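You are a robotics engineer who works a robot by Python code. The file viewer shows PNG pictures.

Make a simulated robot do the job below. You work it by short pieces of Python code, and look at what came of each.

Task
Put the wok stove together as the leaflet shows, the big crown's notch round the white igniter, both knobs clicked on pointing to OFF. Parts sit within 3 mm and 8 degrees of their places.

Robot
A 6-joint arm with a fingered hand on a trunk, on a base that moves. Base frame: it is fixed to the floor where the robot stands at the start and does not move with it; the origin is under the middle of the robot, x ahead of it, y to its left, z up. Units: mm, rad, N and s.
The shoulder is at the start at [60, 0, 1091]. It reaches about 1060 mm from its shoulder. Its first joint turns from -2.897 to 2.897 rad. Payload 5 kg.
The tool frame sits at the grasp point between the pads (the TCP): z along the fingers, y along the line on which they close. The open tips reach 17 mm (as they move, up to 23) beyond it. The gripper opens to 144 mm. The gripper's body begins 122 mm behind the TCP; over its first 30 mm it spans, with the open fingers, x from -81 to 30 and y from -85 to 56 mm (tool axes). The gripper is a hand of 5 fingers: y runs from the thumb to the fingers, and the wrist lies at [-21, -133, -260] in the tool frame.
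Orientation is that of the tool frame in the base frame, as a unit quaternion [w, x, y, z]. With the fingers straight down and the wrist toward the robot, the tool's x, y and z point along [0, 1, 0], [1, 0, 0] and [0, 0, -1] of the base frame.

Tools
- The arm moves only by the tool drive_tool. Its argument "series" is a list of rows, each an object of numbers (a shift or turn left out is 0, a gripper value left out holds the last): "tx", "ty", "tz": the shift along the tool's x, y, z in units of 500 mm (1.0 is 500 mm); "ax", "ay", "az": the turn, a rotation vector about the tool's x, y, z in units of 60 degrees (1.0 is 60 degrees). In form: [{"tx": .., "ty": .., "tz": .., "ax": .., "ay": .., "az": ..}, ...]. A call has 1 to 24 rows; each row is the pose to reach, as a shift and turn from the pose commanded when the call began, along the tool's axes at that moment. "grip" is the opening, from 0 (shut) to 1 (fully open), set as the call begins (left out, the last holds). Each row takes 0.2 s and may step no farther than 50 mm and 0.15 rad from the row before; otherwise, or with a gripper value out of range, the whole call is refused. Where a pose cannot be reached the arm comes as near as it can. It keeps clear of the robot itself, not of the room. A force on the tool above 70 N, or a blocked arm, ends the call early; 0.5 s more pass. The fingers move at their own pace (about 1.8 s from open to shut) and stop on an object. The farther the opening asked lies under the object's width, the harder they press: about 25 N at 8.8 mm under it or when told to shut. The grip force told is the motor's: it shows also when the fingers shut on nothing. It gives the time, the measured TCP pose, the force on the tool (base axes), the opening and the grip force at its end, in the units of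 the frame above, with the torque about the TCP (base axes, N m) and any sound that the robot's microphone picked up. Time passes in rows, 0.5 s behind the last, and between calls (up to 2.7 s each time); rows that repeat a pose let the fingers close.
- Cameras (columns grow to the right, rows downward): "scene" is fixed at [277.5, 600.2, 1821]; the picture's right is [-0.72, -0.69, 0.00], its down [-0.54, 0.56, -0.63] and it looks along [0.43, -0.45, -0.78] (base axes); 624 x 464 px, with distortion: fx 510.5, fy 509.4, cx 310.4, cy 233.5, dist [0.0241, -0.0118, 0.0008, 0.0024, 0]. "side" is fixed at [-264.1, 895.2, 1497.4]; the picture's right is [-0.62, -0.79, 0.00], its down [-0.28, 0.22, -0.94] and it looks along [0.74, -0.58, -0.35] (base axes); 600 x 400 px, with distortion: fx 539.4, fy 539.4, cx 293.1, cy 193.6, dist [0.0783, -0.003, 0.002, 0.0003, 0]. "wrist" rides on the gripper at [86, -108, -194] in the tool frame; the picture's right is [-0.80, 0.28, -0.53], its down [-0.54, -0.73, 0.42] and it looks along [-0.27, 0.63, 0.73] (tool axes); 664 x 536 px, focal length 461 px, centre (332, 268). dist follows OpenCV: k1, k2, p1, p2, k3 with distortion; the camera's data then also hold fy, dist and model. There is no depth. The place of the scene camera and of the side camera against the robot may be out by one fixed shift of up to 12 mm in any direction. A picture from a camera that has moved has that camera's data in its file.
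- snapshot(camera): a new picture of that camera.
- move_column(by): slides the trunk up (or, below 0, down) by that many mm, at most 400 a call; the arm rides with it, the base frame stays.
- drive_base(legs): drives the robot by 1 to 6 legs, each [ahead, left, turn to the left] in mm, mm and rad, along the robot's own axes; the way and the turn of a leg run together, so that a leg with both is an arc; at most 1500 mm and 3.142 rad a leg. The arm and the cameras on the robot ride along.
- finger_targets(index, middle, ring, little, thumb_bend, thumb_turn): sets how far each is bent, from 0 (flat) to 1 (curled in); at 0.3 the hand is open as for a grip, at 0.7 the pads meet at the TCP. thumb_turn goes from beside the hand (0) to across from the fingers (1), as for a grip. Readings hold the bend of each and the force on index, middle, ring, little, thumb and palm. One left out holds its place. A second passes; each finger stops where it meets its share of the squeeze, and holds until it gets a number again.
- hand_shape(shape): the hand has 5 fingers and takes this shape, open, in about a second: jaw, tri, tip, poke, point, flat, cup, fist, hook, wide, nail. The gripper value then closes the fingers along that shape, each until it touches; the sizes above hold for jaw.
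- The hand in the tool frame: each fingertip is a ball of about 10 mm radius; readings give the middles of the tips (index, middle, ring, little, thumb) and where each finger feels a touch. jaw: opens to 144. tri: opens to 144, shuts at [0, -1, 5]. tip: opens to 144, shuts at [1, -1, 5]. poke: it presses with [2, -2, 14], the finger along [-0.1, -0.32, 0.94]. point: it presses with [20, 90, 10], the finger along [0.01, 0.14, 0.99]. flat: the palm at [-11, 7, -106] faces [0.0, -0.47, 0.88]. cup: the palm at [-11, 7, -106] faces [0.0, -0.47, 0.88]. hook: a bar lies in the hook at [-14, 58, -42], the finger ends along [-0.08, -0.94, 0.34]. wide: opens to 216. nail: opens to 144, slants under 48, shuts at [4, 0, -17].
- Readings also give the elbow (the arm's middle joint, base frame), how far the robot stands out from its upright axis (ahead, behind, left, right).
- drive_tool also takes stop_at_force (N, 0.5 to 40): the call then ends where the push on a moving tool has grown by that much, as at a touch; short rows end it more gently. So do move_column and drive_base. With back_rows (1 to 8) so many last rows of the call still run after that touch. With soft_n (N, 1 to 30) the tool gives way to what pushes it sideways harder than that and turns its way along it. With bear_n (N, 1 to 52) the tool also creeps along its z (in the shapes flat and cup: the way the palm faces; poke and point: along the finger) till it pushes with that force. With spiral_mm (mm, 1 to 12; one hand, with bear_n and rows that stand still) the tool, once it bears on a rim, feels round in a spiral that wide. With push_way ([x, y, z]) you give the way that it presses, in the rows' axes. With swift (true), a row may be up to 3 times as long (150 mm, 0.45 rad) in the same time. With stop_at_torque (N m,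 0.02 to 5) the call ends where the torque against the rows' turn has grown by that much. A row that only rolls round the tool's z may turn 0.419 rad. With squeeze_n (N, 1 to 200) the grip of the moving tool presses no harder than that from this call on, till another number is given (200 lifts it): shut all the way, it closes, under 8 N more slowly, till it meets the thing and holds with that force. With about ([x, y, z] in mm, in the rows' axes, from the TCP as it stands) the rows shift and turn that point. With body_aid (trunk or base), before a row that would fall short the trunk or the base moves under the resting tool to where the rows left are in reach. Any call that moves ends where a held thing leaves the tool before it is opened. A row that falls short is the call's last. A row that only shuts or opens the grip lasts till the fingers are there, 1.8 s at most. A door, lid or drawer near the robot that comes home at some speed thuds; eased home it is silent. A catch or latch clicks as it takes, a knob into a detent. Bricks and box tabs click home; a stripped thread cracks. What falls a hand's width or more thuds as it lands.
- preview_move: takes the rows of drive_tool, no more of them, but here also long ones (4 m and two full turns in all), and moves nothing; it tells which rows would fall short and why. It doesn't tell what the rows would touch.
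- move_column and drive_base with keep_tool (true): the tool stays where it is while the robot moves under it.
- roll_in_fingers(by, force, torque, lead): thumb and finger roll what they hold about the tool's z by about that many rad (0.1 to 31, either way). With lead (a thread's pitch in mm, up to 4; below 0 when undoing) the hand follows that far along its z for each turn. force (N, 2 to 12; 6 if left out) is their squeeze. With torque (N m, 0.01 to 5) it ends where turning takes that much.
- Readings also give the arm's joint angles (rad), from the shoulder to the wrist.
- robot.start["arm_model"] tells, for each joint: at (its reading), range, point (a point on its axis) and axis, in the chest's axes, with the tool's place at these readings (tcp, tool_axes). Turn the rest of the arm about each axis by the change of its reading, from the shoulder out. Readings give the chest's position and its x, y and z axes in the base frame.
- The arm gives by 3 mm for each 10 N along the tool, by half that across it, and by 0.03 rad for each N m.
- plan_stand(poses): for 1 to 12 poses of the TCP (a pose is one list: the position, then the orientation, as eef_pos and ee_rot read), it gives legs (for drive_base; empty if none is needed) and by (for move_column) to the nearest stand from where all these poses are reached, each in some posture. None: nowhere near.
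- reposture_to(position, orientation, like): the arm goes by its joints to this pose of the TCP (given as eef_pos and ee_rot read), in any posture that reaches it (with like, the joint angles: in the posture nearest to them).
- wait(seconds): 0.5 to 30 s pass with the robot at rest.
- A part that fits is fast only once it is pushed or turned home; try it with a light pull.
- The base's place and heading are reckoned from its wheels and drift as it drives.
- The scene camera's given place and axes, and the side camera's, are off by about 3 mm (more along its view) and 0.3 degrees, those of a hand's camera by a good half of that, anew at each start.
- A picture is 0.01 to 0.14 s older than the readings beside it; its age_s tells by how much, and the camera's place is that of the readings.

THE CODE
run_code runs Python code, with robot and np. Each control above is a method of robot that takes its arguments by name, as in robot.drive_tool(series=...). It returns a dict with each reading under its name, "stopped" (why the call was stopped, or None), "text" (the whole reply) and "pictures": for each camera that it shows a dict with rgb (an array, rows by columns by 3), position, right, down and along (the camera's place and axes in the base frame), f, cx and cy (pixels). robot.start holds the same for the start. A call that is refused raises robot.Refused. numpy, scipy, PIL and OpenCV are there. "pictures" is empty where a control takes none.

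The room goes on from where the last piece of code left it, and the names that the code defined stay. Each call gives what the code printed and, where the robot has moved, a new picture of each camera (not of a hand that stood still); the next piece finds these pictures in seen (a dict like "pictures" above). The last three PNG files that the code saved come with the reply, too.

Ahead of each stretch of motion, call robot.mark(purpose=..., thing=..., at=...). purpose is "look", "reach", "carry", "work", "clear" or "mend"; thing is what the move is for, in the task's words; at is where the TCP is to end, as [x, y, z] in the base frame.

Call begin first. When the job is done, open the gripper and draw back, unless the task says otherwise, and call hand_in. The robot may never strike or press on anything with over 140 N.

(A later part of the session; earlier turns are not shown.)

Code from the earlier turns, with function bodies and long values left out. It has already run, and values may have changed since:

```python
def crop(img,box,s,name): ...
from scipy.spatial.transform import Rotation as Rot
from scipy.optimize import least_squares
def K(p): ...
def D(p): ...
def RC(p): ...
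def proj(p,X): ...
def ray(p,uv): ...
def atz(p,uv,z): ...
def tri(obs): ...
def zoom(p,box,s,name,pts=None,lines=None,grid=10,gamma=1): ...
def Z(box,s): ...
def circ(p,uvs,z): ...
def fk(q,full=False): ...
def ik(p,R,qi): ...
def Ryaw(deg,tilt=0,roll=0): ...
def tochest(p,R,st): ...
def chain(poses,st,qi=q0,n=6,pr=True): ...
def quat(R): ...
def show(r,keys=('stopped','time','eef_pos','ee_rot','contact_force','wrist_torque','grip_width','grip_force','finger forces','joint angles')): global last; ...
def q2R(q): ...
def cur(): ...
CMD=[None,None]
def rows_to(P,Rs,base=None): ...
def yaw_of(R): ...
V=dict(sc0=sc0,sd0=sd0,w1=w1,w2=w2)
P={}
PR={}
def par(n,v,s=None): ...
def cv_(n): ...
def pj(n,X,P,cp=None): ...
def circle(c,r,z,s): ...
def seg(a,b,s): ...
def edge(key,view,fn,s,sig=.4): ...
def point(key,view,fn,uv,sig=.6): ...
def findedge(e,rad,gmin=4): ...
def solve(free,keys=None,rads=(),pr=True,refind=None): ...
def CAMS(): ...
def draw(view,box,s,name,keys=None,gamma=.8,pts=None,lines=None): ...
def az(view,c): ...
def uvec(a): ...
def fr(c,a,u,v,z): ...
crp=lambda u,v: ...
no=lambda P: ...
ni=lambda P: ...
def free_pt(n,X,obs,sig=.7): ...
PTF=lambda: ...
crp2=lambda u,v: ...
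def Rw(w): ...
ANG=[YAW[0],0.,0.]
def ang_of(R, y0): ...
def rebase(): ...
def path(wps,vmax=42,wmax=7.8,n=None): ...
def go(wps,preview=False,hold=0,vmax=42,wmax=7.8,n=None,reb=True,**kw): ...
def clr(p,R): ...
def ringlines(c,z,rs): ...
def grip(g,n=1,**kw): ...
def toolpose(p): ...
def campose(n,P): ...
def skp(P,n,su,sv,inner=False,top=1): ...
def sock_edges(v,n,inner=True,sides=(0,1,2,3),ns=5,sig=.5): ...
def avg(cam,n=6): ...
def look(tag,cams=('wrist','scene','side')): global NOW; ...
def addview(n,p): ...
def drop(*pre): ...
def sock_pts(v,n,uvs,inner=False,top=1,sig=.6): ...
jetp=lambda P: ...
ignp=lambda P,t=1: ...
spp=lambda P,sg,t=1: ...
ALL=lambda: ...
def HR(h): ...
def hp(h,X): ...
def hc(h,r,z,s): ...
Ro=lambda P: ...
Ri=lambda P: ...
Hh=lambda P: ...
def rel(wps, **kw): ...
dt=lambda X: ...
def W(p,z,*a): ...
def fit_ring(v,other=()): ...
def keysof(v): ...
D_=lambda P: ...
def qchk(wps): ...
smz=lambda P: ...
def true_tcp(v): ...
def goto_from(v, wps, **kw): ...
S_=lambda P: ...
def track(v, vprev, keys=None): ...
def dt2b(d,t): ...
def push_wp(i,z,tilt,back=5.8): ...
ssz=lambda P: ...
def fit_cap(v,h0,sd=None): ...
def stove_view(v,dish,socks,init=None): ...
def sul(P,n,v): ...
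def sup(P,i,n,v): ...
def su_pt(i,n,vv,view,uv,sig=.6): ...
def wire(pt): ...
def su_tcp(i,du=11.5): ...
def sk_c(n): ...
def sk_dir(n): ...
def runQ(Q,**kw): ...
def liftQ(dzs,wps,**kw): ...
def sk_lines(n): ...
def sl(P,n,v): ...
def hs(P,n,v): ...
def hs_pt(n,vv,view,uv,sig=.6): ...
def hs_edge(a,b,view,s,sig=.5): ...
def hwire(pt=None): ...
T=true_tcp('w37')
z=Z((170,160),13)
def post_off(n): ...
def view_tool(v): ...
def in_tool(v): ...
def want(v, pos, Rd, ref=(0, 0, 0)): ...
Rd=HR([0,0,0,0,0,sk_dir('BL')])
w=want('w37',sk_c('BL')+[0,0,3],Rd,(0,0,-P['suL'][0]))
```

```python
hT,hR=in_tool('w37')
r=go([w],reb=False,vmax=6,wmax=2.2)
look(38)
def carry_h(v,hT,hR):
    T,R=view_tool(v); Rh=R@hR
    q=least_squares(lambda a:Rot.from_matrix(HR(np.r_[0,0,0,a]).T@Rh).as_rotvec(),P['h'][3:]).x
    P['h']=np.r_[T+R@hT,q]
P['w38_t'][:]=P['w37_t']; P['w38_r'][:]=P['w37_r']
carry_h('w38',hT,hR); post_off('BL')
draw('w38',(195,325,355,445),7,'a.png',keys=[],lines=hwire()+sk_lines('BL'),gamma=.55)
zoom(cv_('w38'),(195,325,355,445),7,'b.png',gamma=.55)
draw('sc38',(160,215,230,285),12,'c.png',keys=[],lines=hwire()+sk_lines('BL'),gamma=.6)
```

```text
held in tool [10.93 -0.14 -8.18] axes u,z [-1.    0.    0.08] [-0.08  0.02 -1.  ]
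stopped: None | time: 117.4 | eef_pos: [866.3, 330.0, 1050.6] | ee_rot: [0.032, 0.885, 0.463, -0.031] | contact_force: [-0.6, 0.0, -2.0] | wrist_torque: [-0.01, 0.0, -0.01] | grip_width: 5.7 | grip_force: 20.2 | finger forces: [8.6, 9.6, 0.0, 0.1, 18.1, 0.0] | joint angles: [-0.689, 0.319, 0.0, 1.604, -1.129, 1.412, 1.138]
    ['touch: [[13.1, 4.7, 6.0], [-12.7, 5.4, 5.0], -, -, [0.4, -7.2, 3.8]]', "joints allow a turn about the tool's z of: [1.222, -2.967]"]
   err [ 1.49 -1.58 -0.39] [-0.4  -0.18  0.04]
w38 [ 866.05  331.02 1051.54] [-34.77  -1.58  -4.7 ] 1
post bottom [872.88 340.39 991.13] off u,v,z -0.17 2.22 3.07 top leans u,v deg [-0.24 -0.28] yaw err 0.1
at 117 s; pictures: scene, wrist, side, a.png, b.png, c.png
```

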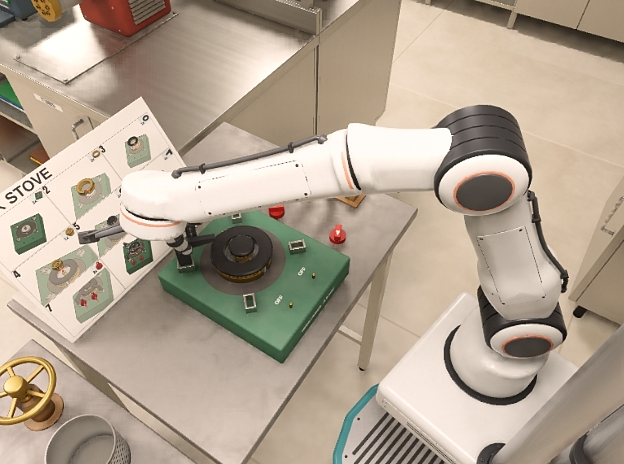

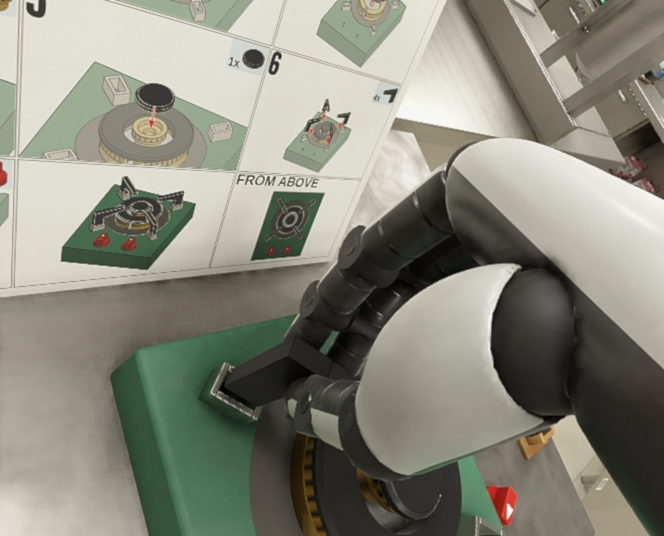

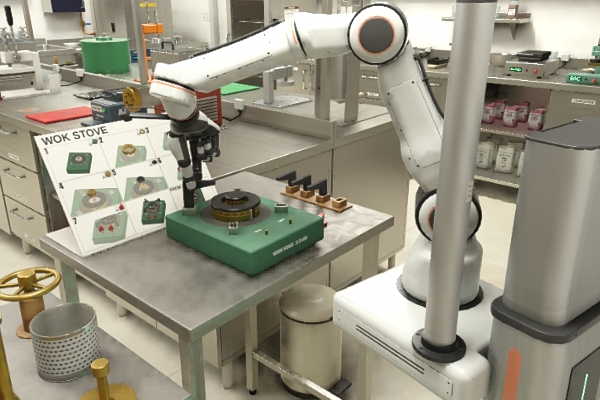

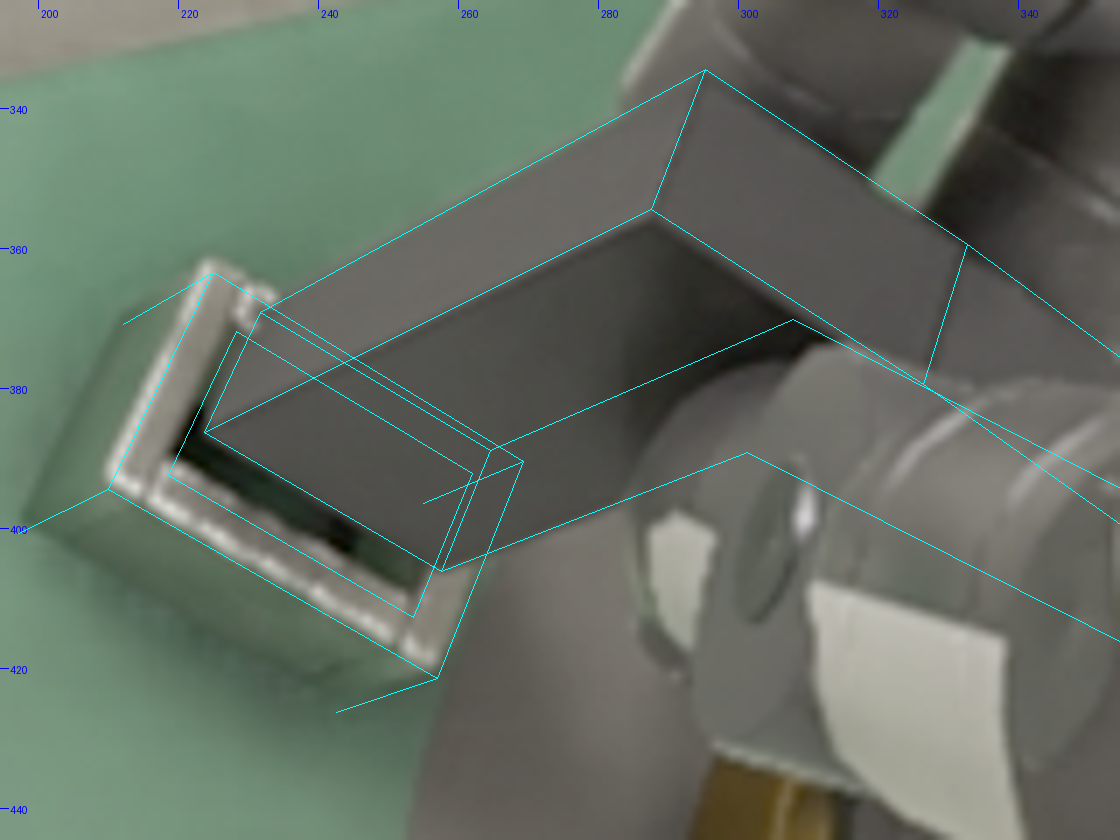

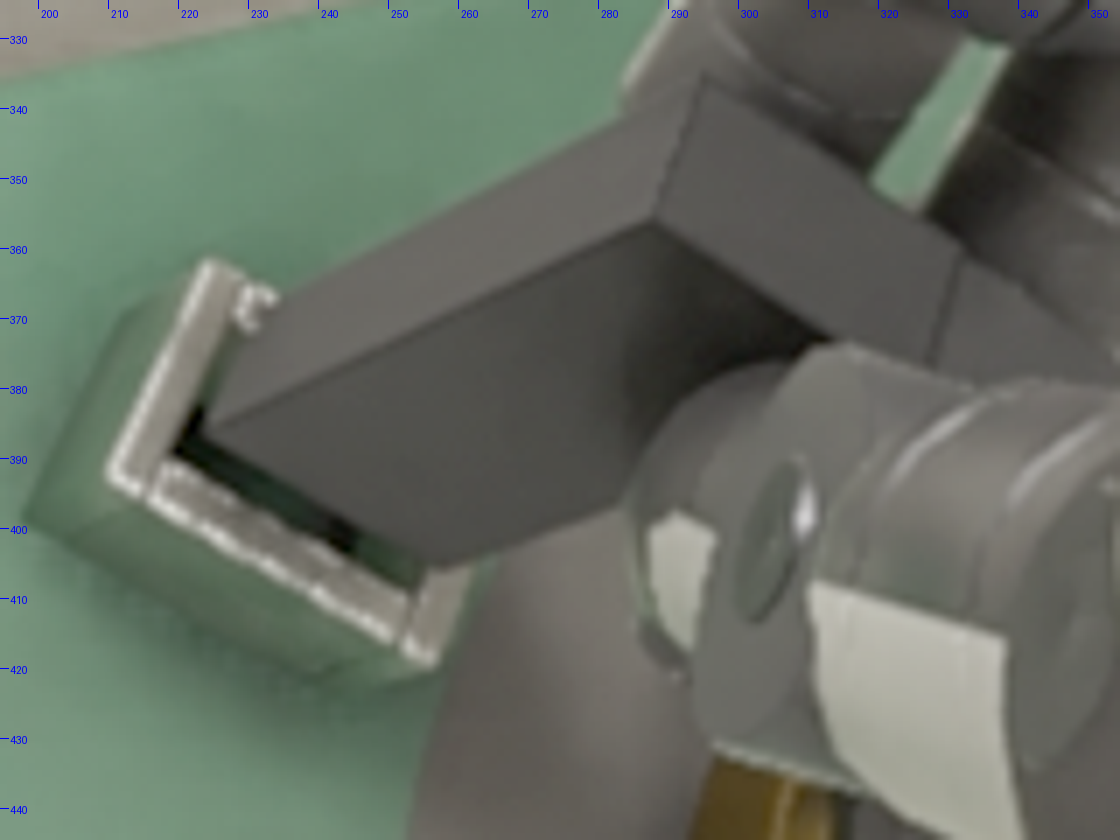

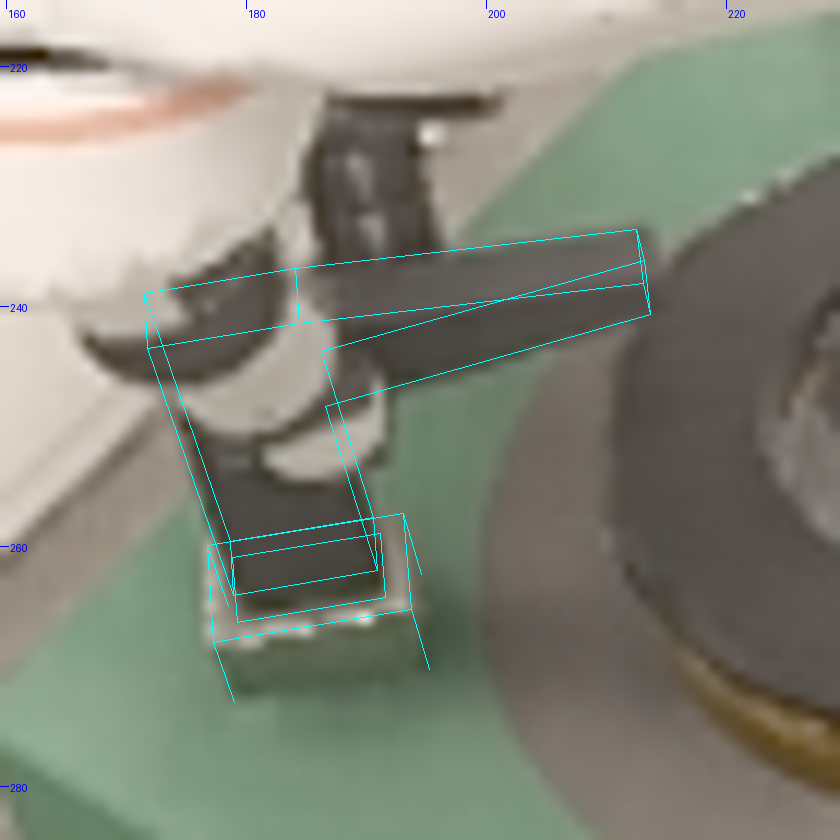

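```python
z=Z((195,325),7)
sock_pts('w38','BL',[z(104,474),z(432,670),z(205,257)],sig=.7)
stove_view('w38',np.linspace(58,100,9),[])
sock_edges('w38','BL',inner=True,sides=(0,),ns=5); solve(['w38_t','w38_r'],keys=keysof('w38'),rads=(1.2,)); print(true_tcp('w38'))
carry_h('w38',hT,hR); post_off('BL')
draw('w38',(195,345,295,435),10,'a.png',keys=[],lines=hwire()+sk_lines('BL'),gamma=.55)
draw('sd38',(170,165,220,220),16,'b.png',keys=[],lines=hwire()+sk_lines('BL'),gamma=.6)
zoom(cv_('sd38'),(170,165,220,220),16,'c.png',gamma=.6)
```

```text
{}
w38 true [ 865.41  331.04 1050.97] [-0.64  0.02 -0.57]
{'sk_BL01w38': 0.67}
[ 865.45  330.94 1050.79]
post bottom [871.87 340.24 990.89] off u,v,z 0.53 1.47 2.83 top leans u,v deg [-0.23 -0.28] yaw err 0.06
at 117 s; pictures: a.png, b.png, c.png
```

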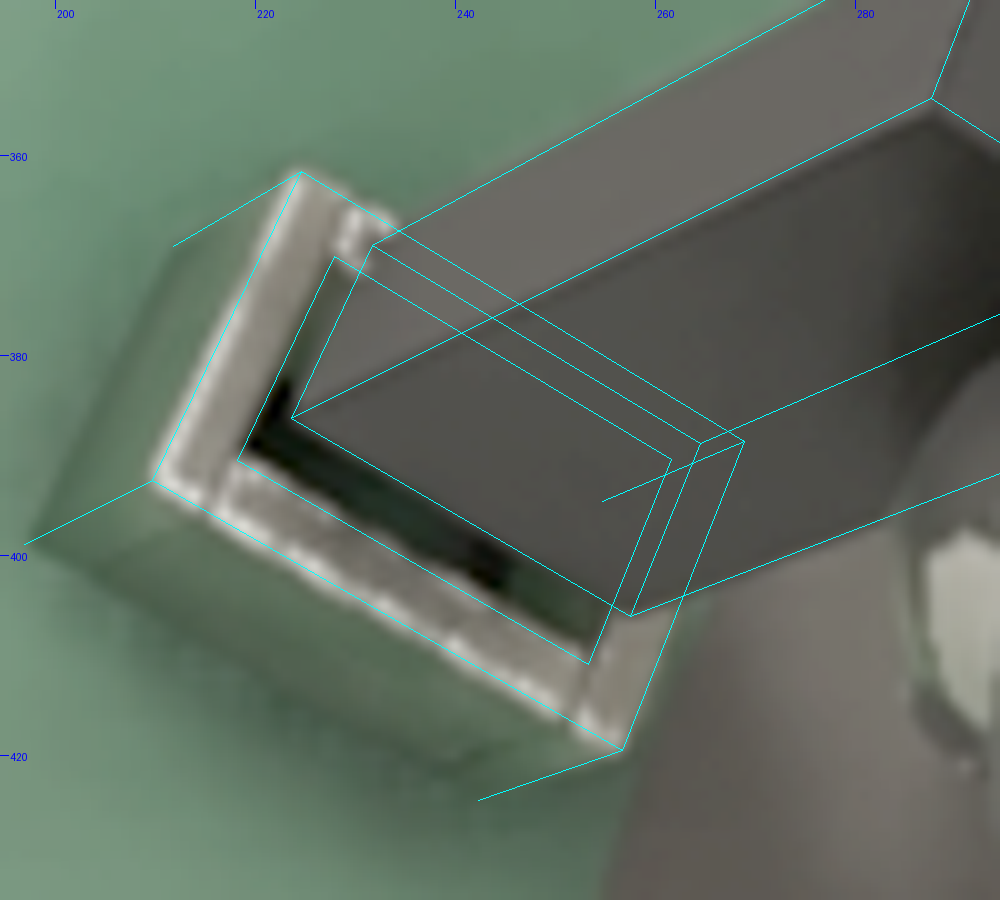

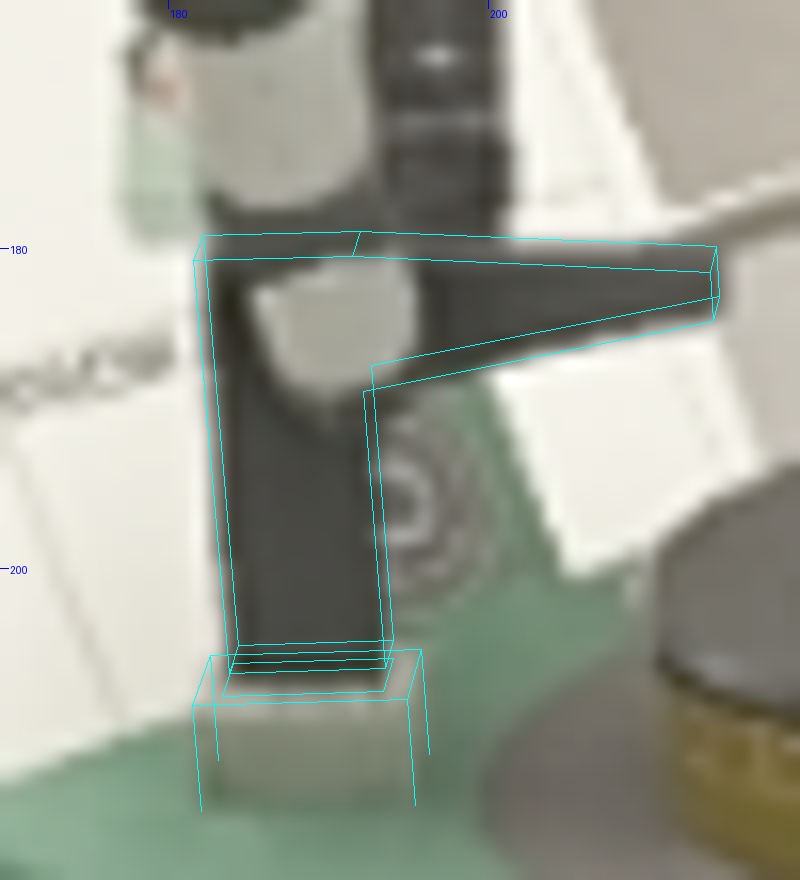

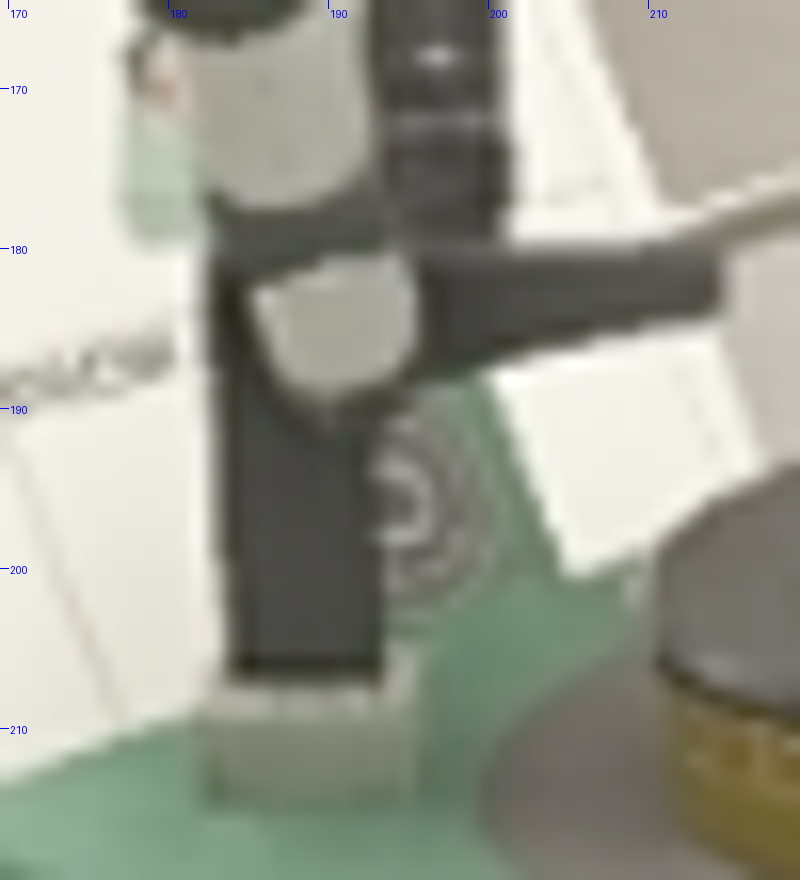

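```python
def insert(n,du,dv,depth,F=5):
    a=sk_dir(n); d=-du*uvec(a)[:2]-dv*uvec(a+90)[:2]; rebase(); b=np.r_[CMD[0],ANG]
    zs=[.7,2]+list(np.arange(5,depth,4))+[depth]
    Q=[b+[d[0],d[1],-zz,0,0,0] for zz in zs]
    r=runQ(Q,stop_at_force=F); print('went',cur()[0]-b[:3]); return r
r=insert('BL',0.4,1.4,22)
look(39)
P['w39_t'][:]=P['w38_t']; P['w39_r'][:]=P['w38_r']
carry_h('w39',hT,hR); post_off('BL')
draw('w39',(195,325,355,445),7,'a.png',keys=[],lines=hwire()+sk_lines('BL'),gamma=.55)
draw('sd39',(170,165,220,220),16,'b.png',keys=[],lines=hwire()+sk_lines('BL'),gamma=.6)
```

```text
stopped: None | time: 119.3 | eef_pos: [863.1, 330.6, 1030.6] | ee_rot: [0.032, 0.885, 0.463, -0.03] | contact_force: [-0.1, 1.4, -1.3] | wrist_torque: [-0.01, -0.02, -0.03] | grip_width: 6.0 | grip_force: 19.5 | finger forces: [9.1, 9.5, 0.0, 0.1, 17.8, 0.0] | joint angles: [-0.693, 0.333, 0.0, 1.637, -1.127, 1.368, 1.19]
    ['touch: [[12.7, 5.1, 5.4], [-11.7, 5.2, 4.9], -, -, [-0.1, -6.1, 4.1]]', "joints allow a turn about the tool's z of: [1.222, -2.967]"]
   err [-2.27 -0.52  2.  ] [ 0.05 -0.1   0.  ]
went [ -3.2   0.6 -20. ]
w39 [ 862.9   331.71 1029.92] [-34.86  -1.59  -4.68] 1
post bottom [868.76 340.93 969.28] off u,v,z 1.72 -1.49 -18.78 top leans u,v deg [-0.2  -0.29] yaw err -0.03
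at 119 s; pictures: scene, wrist, side, a.png, b.png
```

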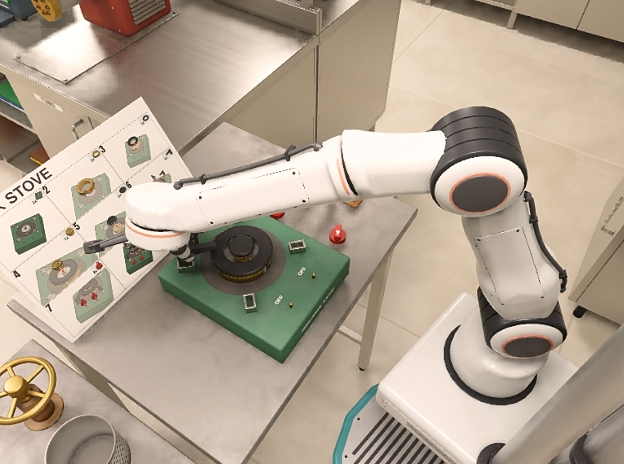

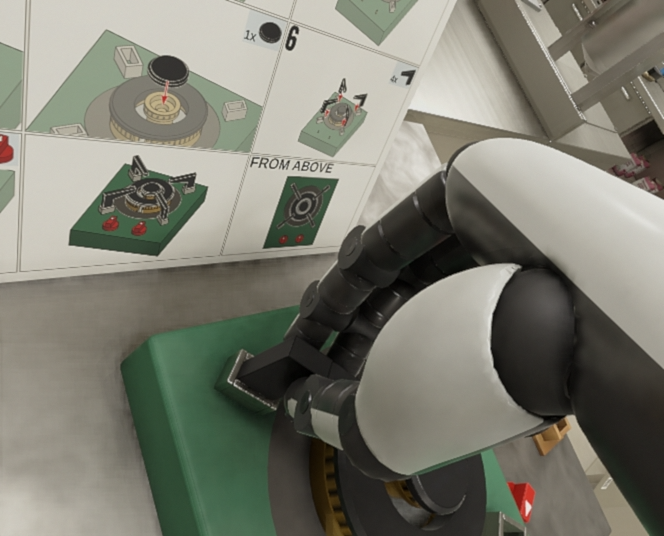

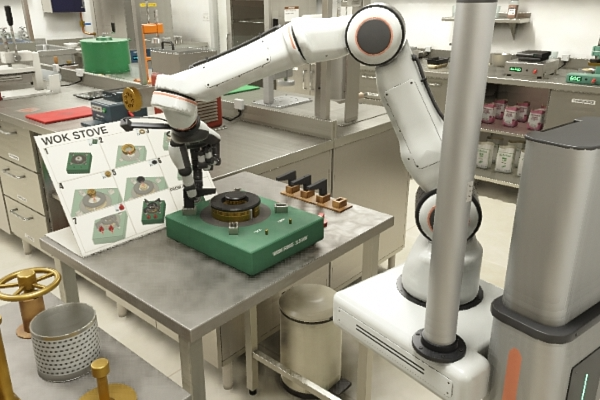

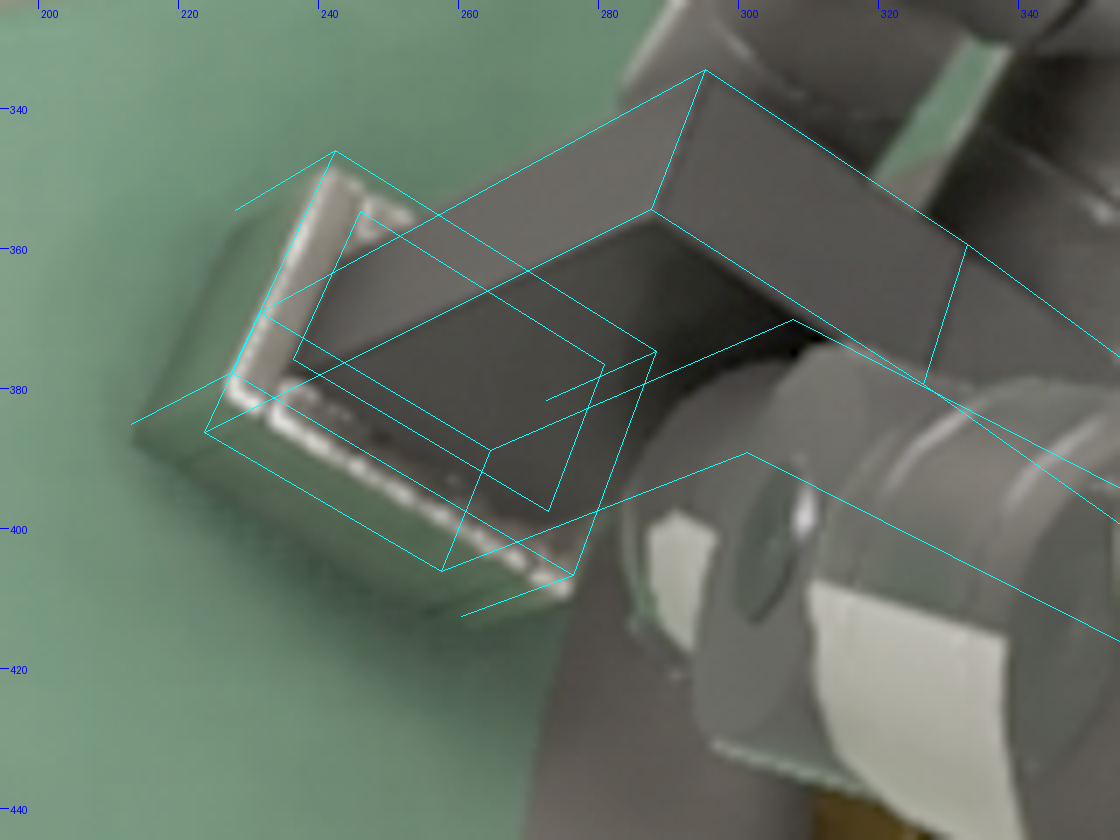

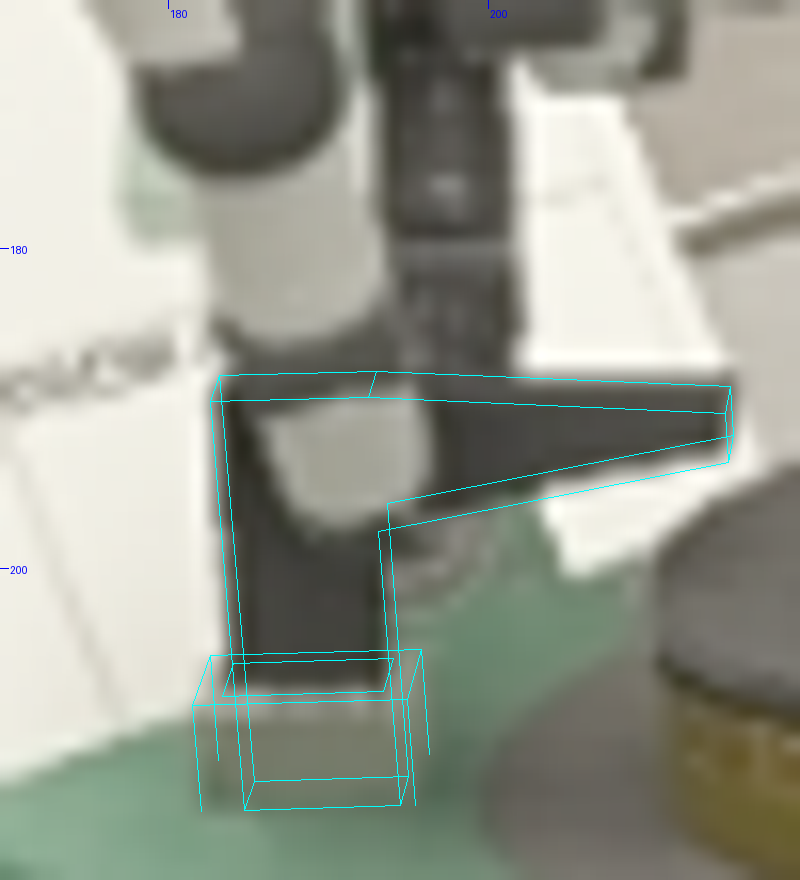

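```python
rebase(); b=np.r_[CMD[0],ANG]
r=runQ([b+[0.4,0,-zz,0,0,0] for zz in (1.5,3,4.5,6)],stop_at_force=5); print('went',cur()[0]-b[:3])
look(40)
z=Z((195,325),7)
zoom(cv_('w40'),(195,325,355,445),7,'a.png',gamma=.55)
```

```text
stopped: stopped in row 3: the force on the tool changed by as much as was asked; the commanded pose now lies on the row's line, as far along as the tool got | time: 120.4 | eef_pos: [863.5, 331.0, 1030.5] | ee_rot: [0.032, 0.885, 0.463, -0.03] | contact_force: [-0.3, -0.6, -1.2] | wrist_torque: [0.03, -0.05, -0.03] | grip_width: 6.0 | grip_force: 20.4 | finger forces: [9.1, 9.6, 0.0, 0.0, 18.1, 0.0] | joint angles: [-0.693, 0.335, 0.0, 1.634, -1.127, 1.37, 1.189]
    ['touch: [[13.4, 5.6, 4.3], [-11.3, 4.5, 5.1], -, -, [0.0, -7.3, 3.7]]', "joints allow a turn about the tool's z of: [1.222, -2.967]", "stopped in row 3: the force on the tool changed by as much as was asked; the commanded pose now lies on the row's line, as far along as the tool got"]
went [ 0.4  0.4 -0.1]
w40 [ 863.26  332.12 1029.87] [-34.85  -1.56  -4.73] 1
at 120 s; pictures: scene, wrist, side, a.png
```

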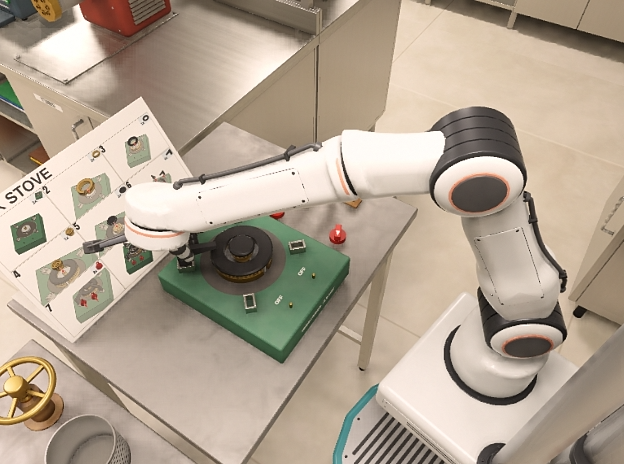

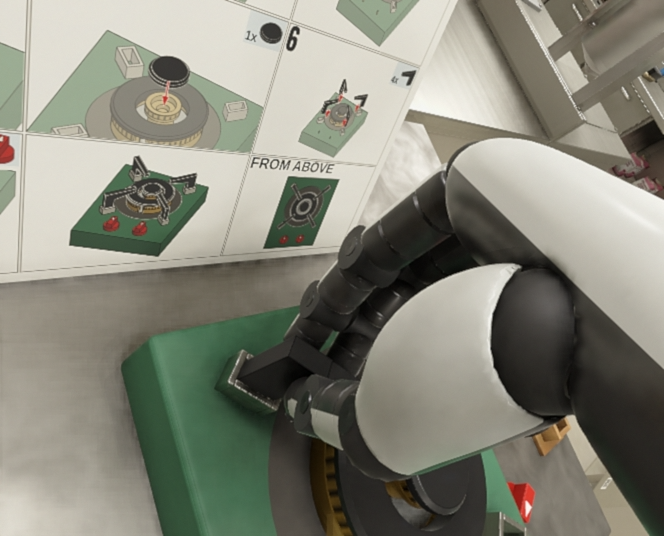

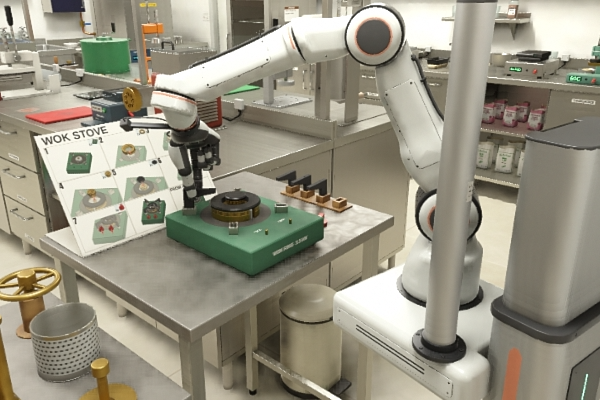

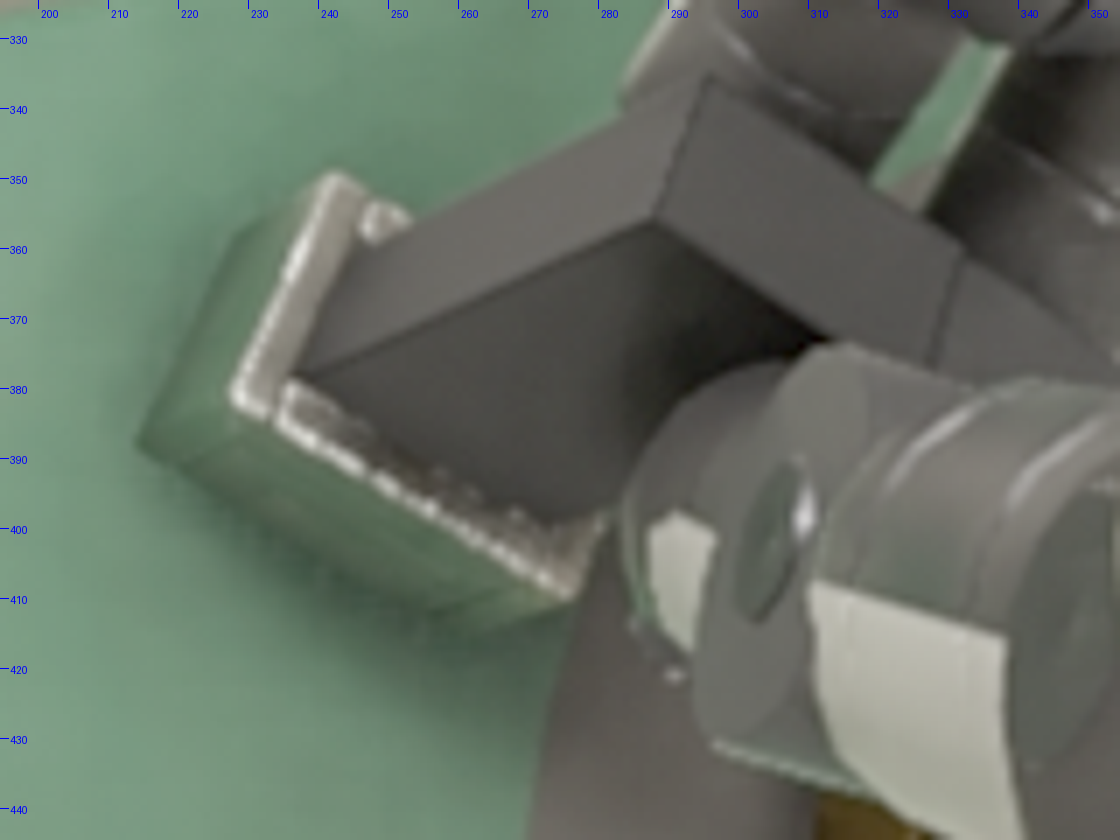

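```python
t=su_tcp(4); y4=P['su4'][2]-90
c=cur()[0]
wps=[(c[0],c[1],c[2]+42,-34),(895,200,1085,-14),(t[0]-4,t[1]+18,1030,y4-1),(t[0],t[1],997,y4),(t[0],t[1],967,y4)]
Q=go(wps,preview=True); qchk(wps)
```

```text
14 rows; every row is in reach
fingertips at the last pose, as now bent (base frame): [[980.0, -27.0, 958.0], [985.0, -52.0, 958.0], [970.0, -79.0, 1057.0], [972.0, -96.0, 1063.0], [955.0, -45.0, 960.0]]
max step 0.29 min q5 0.59 max err 0.0 end [ 0.29  0.37  0.    1.74  0.44  0.59 -1.07]
at 120 s; pictures: scene, wrist, side
```

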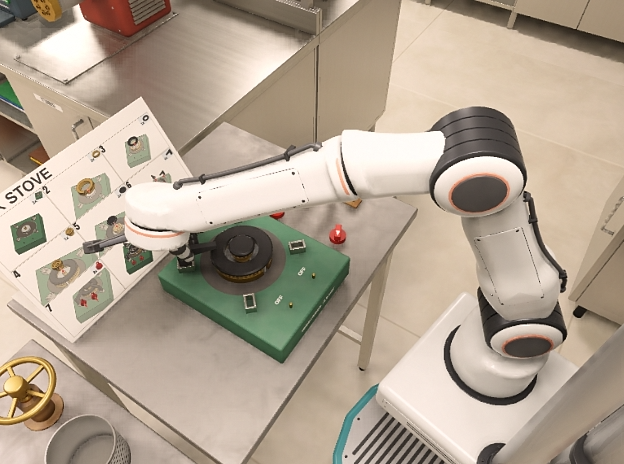

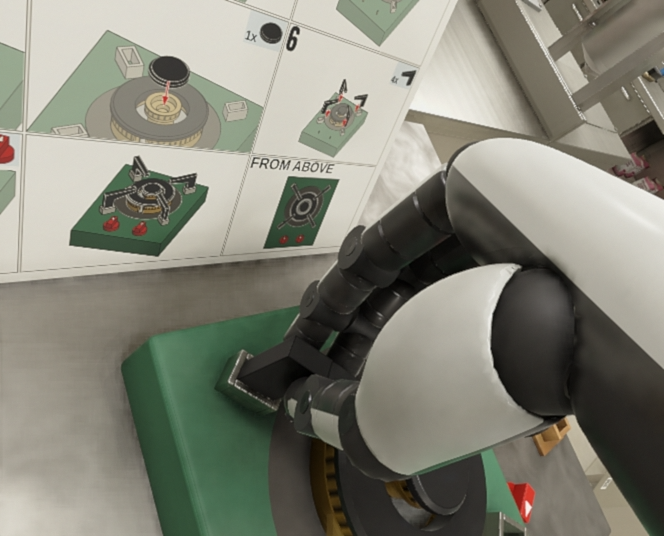

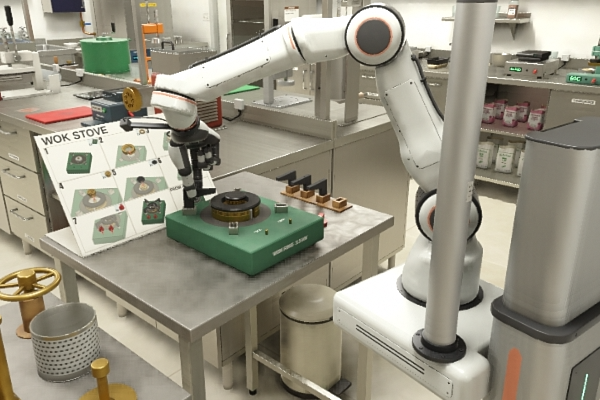

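```python
def release(g,thing,zs=(0,0,1,5,16,30,40)):
    rebase(); b=np.r_[CMD[0],ANG]
    robot.mark(purpose='clear',thing=thing,at=[float(b[0]),float(b[1]),float(b[2]+zs[-1])])
    return runQ([b+[0,0,zz,0,0,0] for zz in zs],grip=g)
r=release(0.165,'pan support 1')
look(41)
if not r['stopped'] and r['grip_width']>20:
    robot.mark(purpose='reach',thing='pan support 2 (far one in the rack)',at=[float(t[0]),float(t[1]),967.])
    r=go([(895,200,1080,-14),(t[0]-4,t[1]+18,1030,y4-1),(t[0],t[1],997,y4)])
    look(42)
    L=[]
    for i in (3,4): L+=wire(lambda n,vv:sup(P,i,n,vv))
    zoom(cv_('w42'),(160,240,460,536),3.4,'a.png',lines=L,grid=20,gamma=.6)
zoom(cv_('w41'),(160,300,400,500),4,'b.png',gamma=.55)
```

```text
stopped: None | time: 123.1 | eef_pos: [863.1, 331.3, 1070.3] | ee_rot: [0.031, 0.885, 0.463, -0.03] | contact_force: [0.8, 0.1, -0.3] | wrist_torque: [-0.01, 0.0, -0.02] | grip_width: 23.0 | grip_force: 0.1 | finger forces: [0.0, 0.1, 0.1, 0.1, 0.1, 0.0] | joint angles: [-0.693, 0.305, 0.0, 1.576, -1.134, 1.454, 1.094]
    ["joints allow a turn about the tool's z of: [1.047, -2.967]"]
   err [-0.4  0.3 -0.2] [ 0.1   0.05 -0.  ]
w41 [ 861.89  332.44 1069.28] [-35.    -1.55  -4.7 ] 1
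stopped: None | time: 126.7 | eef_pos: [968.6, -40.5, 995.5] | ee_rot: [-0.002, 0.637, 0.771, 0.001] | contact_force: [0.3, -0.3, 0.5] | wrist_torque: [0.0, 0.01, 0.03] | grip_width: 23.0 | grip_force: 0.1 | finger forces: [0.0, 0.0, 0.0, 0.0, 0.1, 0.0] | joint angles: [0.284, 0.337, 0.0, 1.717, 0.375, 0.656, -1.028]
    ["joints allow a turn about the tool's z of: [0.175, -1.571]"]
   err [ 0.08  3.25 -1.5 ] [0.23 0.1  0.03]
w42 [968.64 -42.35 995.87] [10.88 -0.01  0.3 ] 1
at 127 s; pictures: scene, wrist, side, a.png, b.png
```

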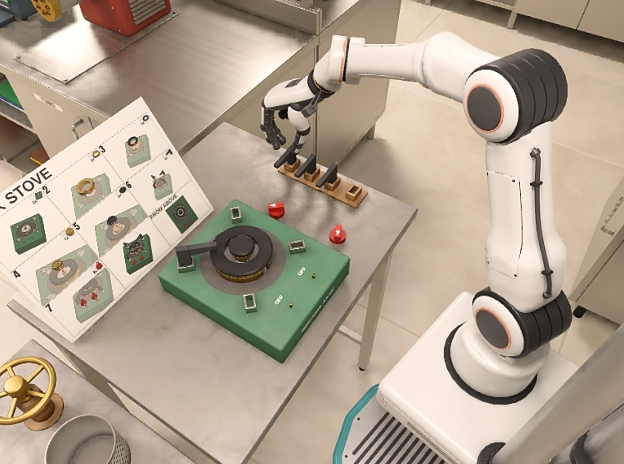

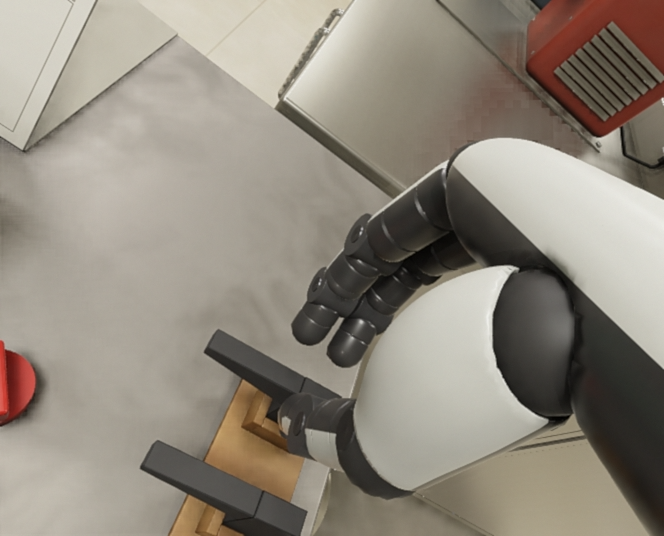

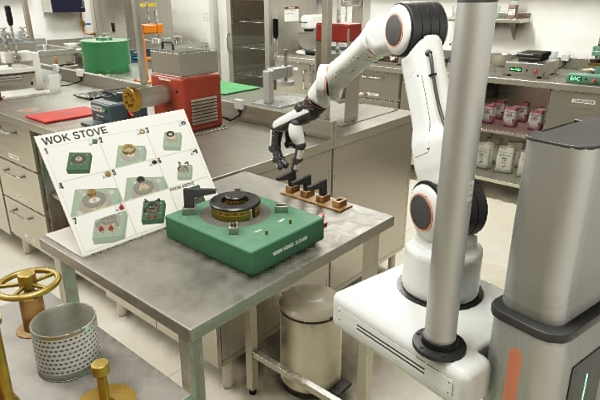

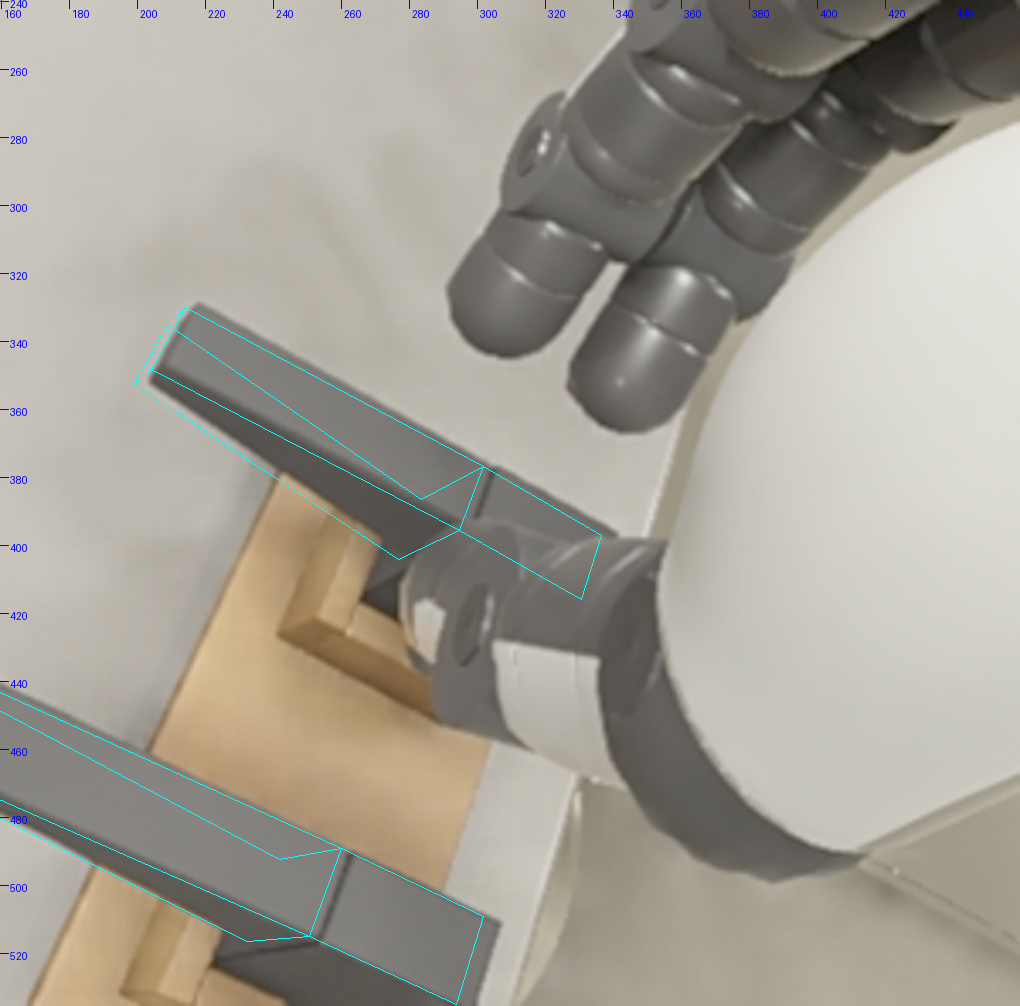

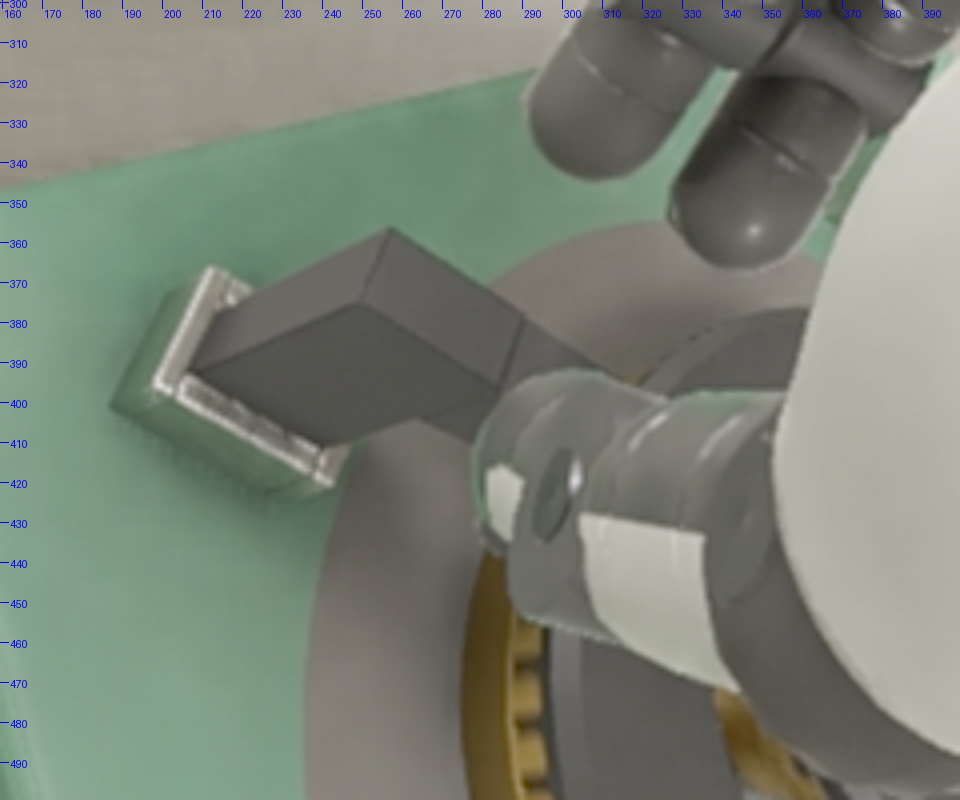

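```python
z=Z((160,240),3.4)
su_pt(4,'tip',-1,'w42',z(198,303)); su_pt(4,'tip',1,'w42',z(165,362),.9); su_pt(4,'seam',-1,'w42',z(494,466)); su_pt(4,'back',-1,'w42',z(617,533))
su_pt(3,'seam',-1,'w42',z(350,852)); su_pt(3,'seam',1,'w42',z(318,940)); su_pt(3,'back',-1,'w42',z(502,923))
solve(['w42_t','w42_r'],keys=keysof('w42')); print(true_tcp('w42'),P['w42_t'],P['w42_r'],su_tcp(4))
```

```text
{'su4_back-1w42': 0.8, 'su3_back-1w42': 1.33}
[968.73 -41.57 993.03] [ 0.09  0.78 -2.84] [-0.01  0.02  0.07] [968.52 -43.75   0.  ]
at 127 s; pictures: none, as the robot has not moved
```

```python
r=goto_from('w42',[W(su_tcp(4),965,y4)],vmax=12,stop_at_force=8)
look(43,('wrist',))
if not r['stopped']:
    r=grip(0.0,n=6,squeeze_n=20)
    look(44,('wrist',))
    zoom(cv_('w44'),(200,270,400,470),5,'b.png',gamma=.55)
zoom(cv_('w43'),(200,270,400,470),5,'a.png',gamma=.55)
```

```text
stopped: None | time: 128.4 | eef_pos: [969.2, -44.8, 967.4] | ee_rot: [0.001, 0.636, 0.772, 0.001] | contact_force: [0.5, -0.8, -0.1] | wrist_torque: [0.02, 0.01, 0.01] | grip_width: 23.0 | grip_force: 0.0 | finger forces: [0.0, 0.0, 0.0, 0.0, 0.1, 0.1] | joint angles: [0.286, 0.372, 0.0, 1.74, 0.445, 0.595, -1.08]
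    ["joints allow a turn about the tool's z of: [0.175, -1.571]"]
   err [ 0.81 -2.11 -0.07] [ 0.02 -0.16  0.19]
w43 [969.95 -44.29 966.13] [10.9  -0.13  0.01] 1
stopped: None | time: 130.3 | eef_pos: [969.3, -44.8, 967.2] | ee_rot: [0.001, 0.636, 0.772, 0.001] | contact_force: [0.8, -0.7, -0.5] | wrist_torque: [-0.03, -0.03, -0.01] | grip_width: 5.6 | grip_force: 20.0 | finger forces: [9.6, 10.9, 0.0, 0.0, 20.3, 0.0] | joint angles: [0.286, 0.372, 0.0, 1.742, 0.445, 0.593, -1.08]
    ['mean force: [0.01, -0.04, 0.0]', 'touch: [[13.5, 6.4, 5.4], [-12.0, 6.4, 5.3], -, -, [0.9, -6.2, 4.2]]', "joints allow a turn about the tool's z of: [0.175, -1.571]"]
    [[13.4, 12.7, 5.0], [-13.4, 13.1, 6.2], [-35.1, -8.4, -90.9], [-52.5, -8.8, -98.2], [0.3, -13.8, 4.5]]
w44 [970.03 -44.33 965.93] [10.89 -0.15 -0.03] 1
at 130 s; pictures: scene, wrist, side, b.png, a.png
```

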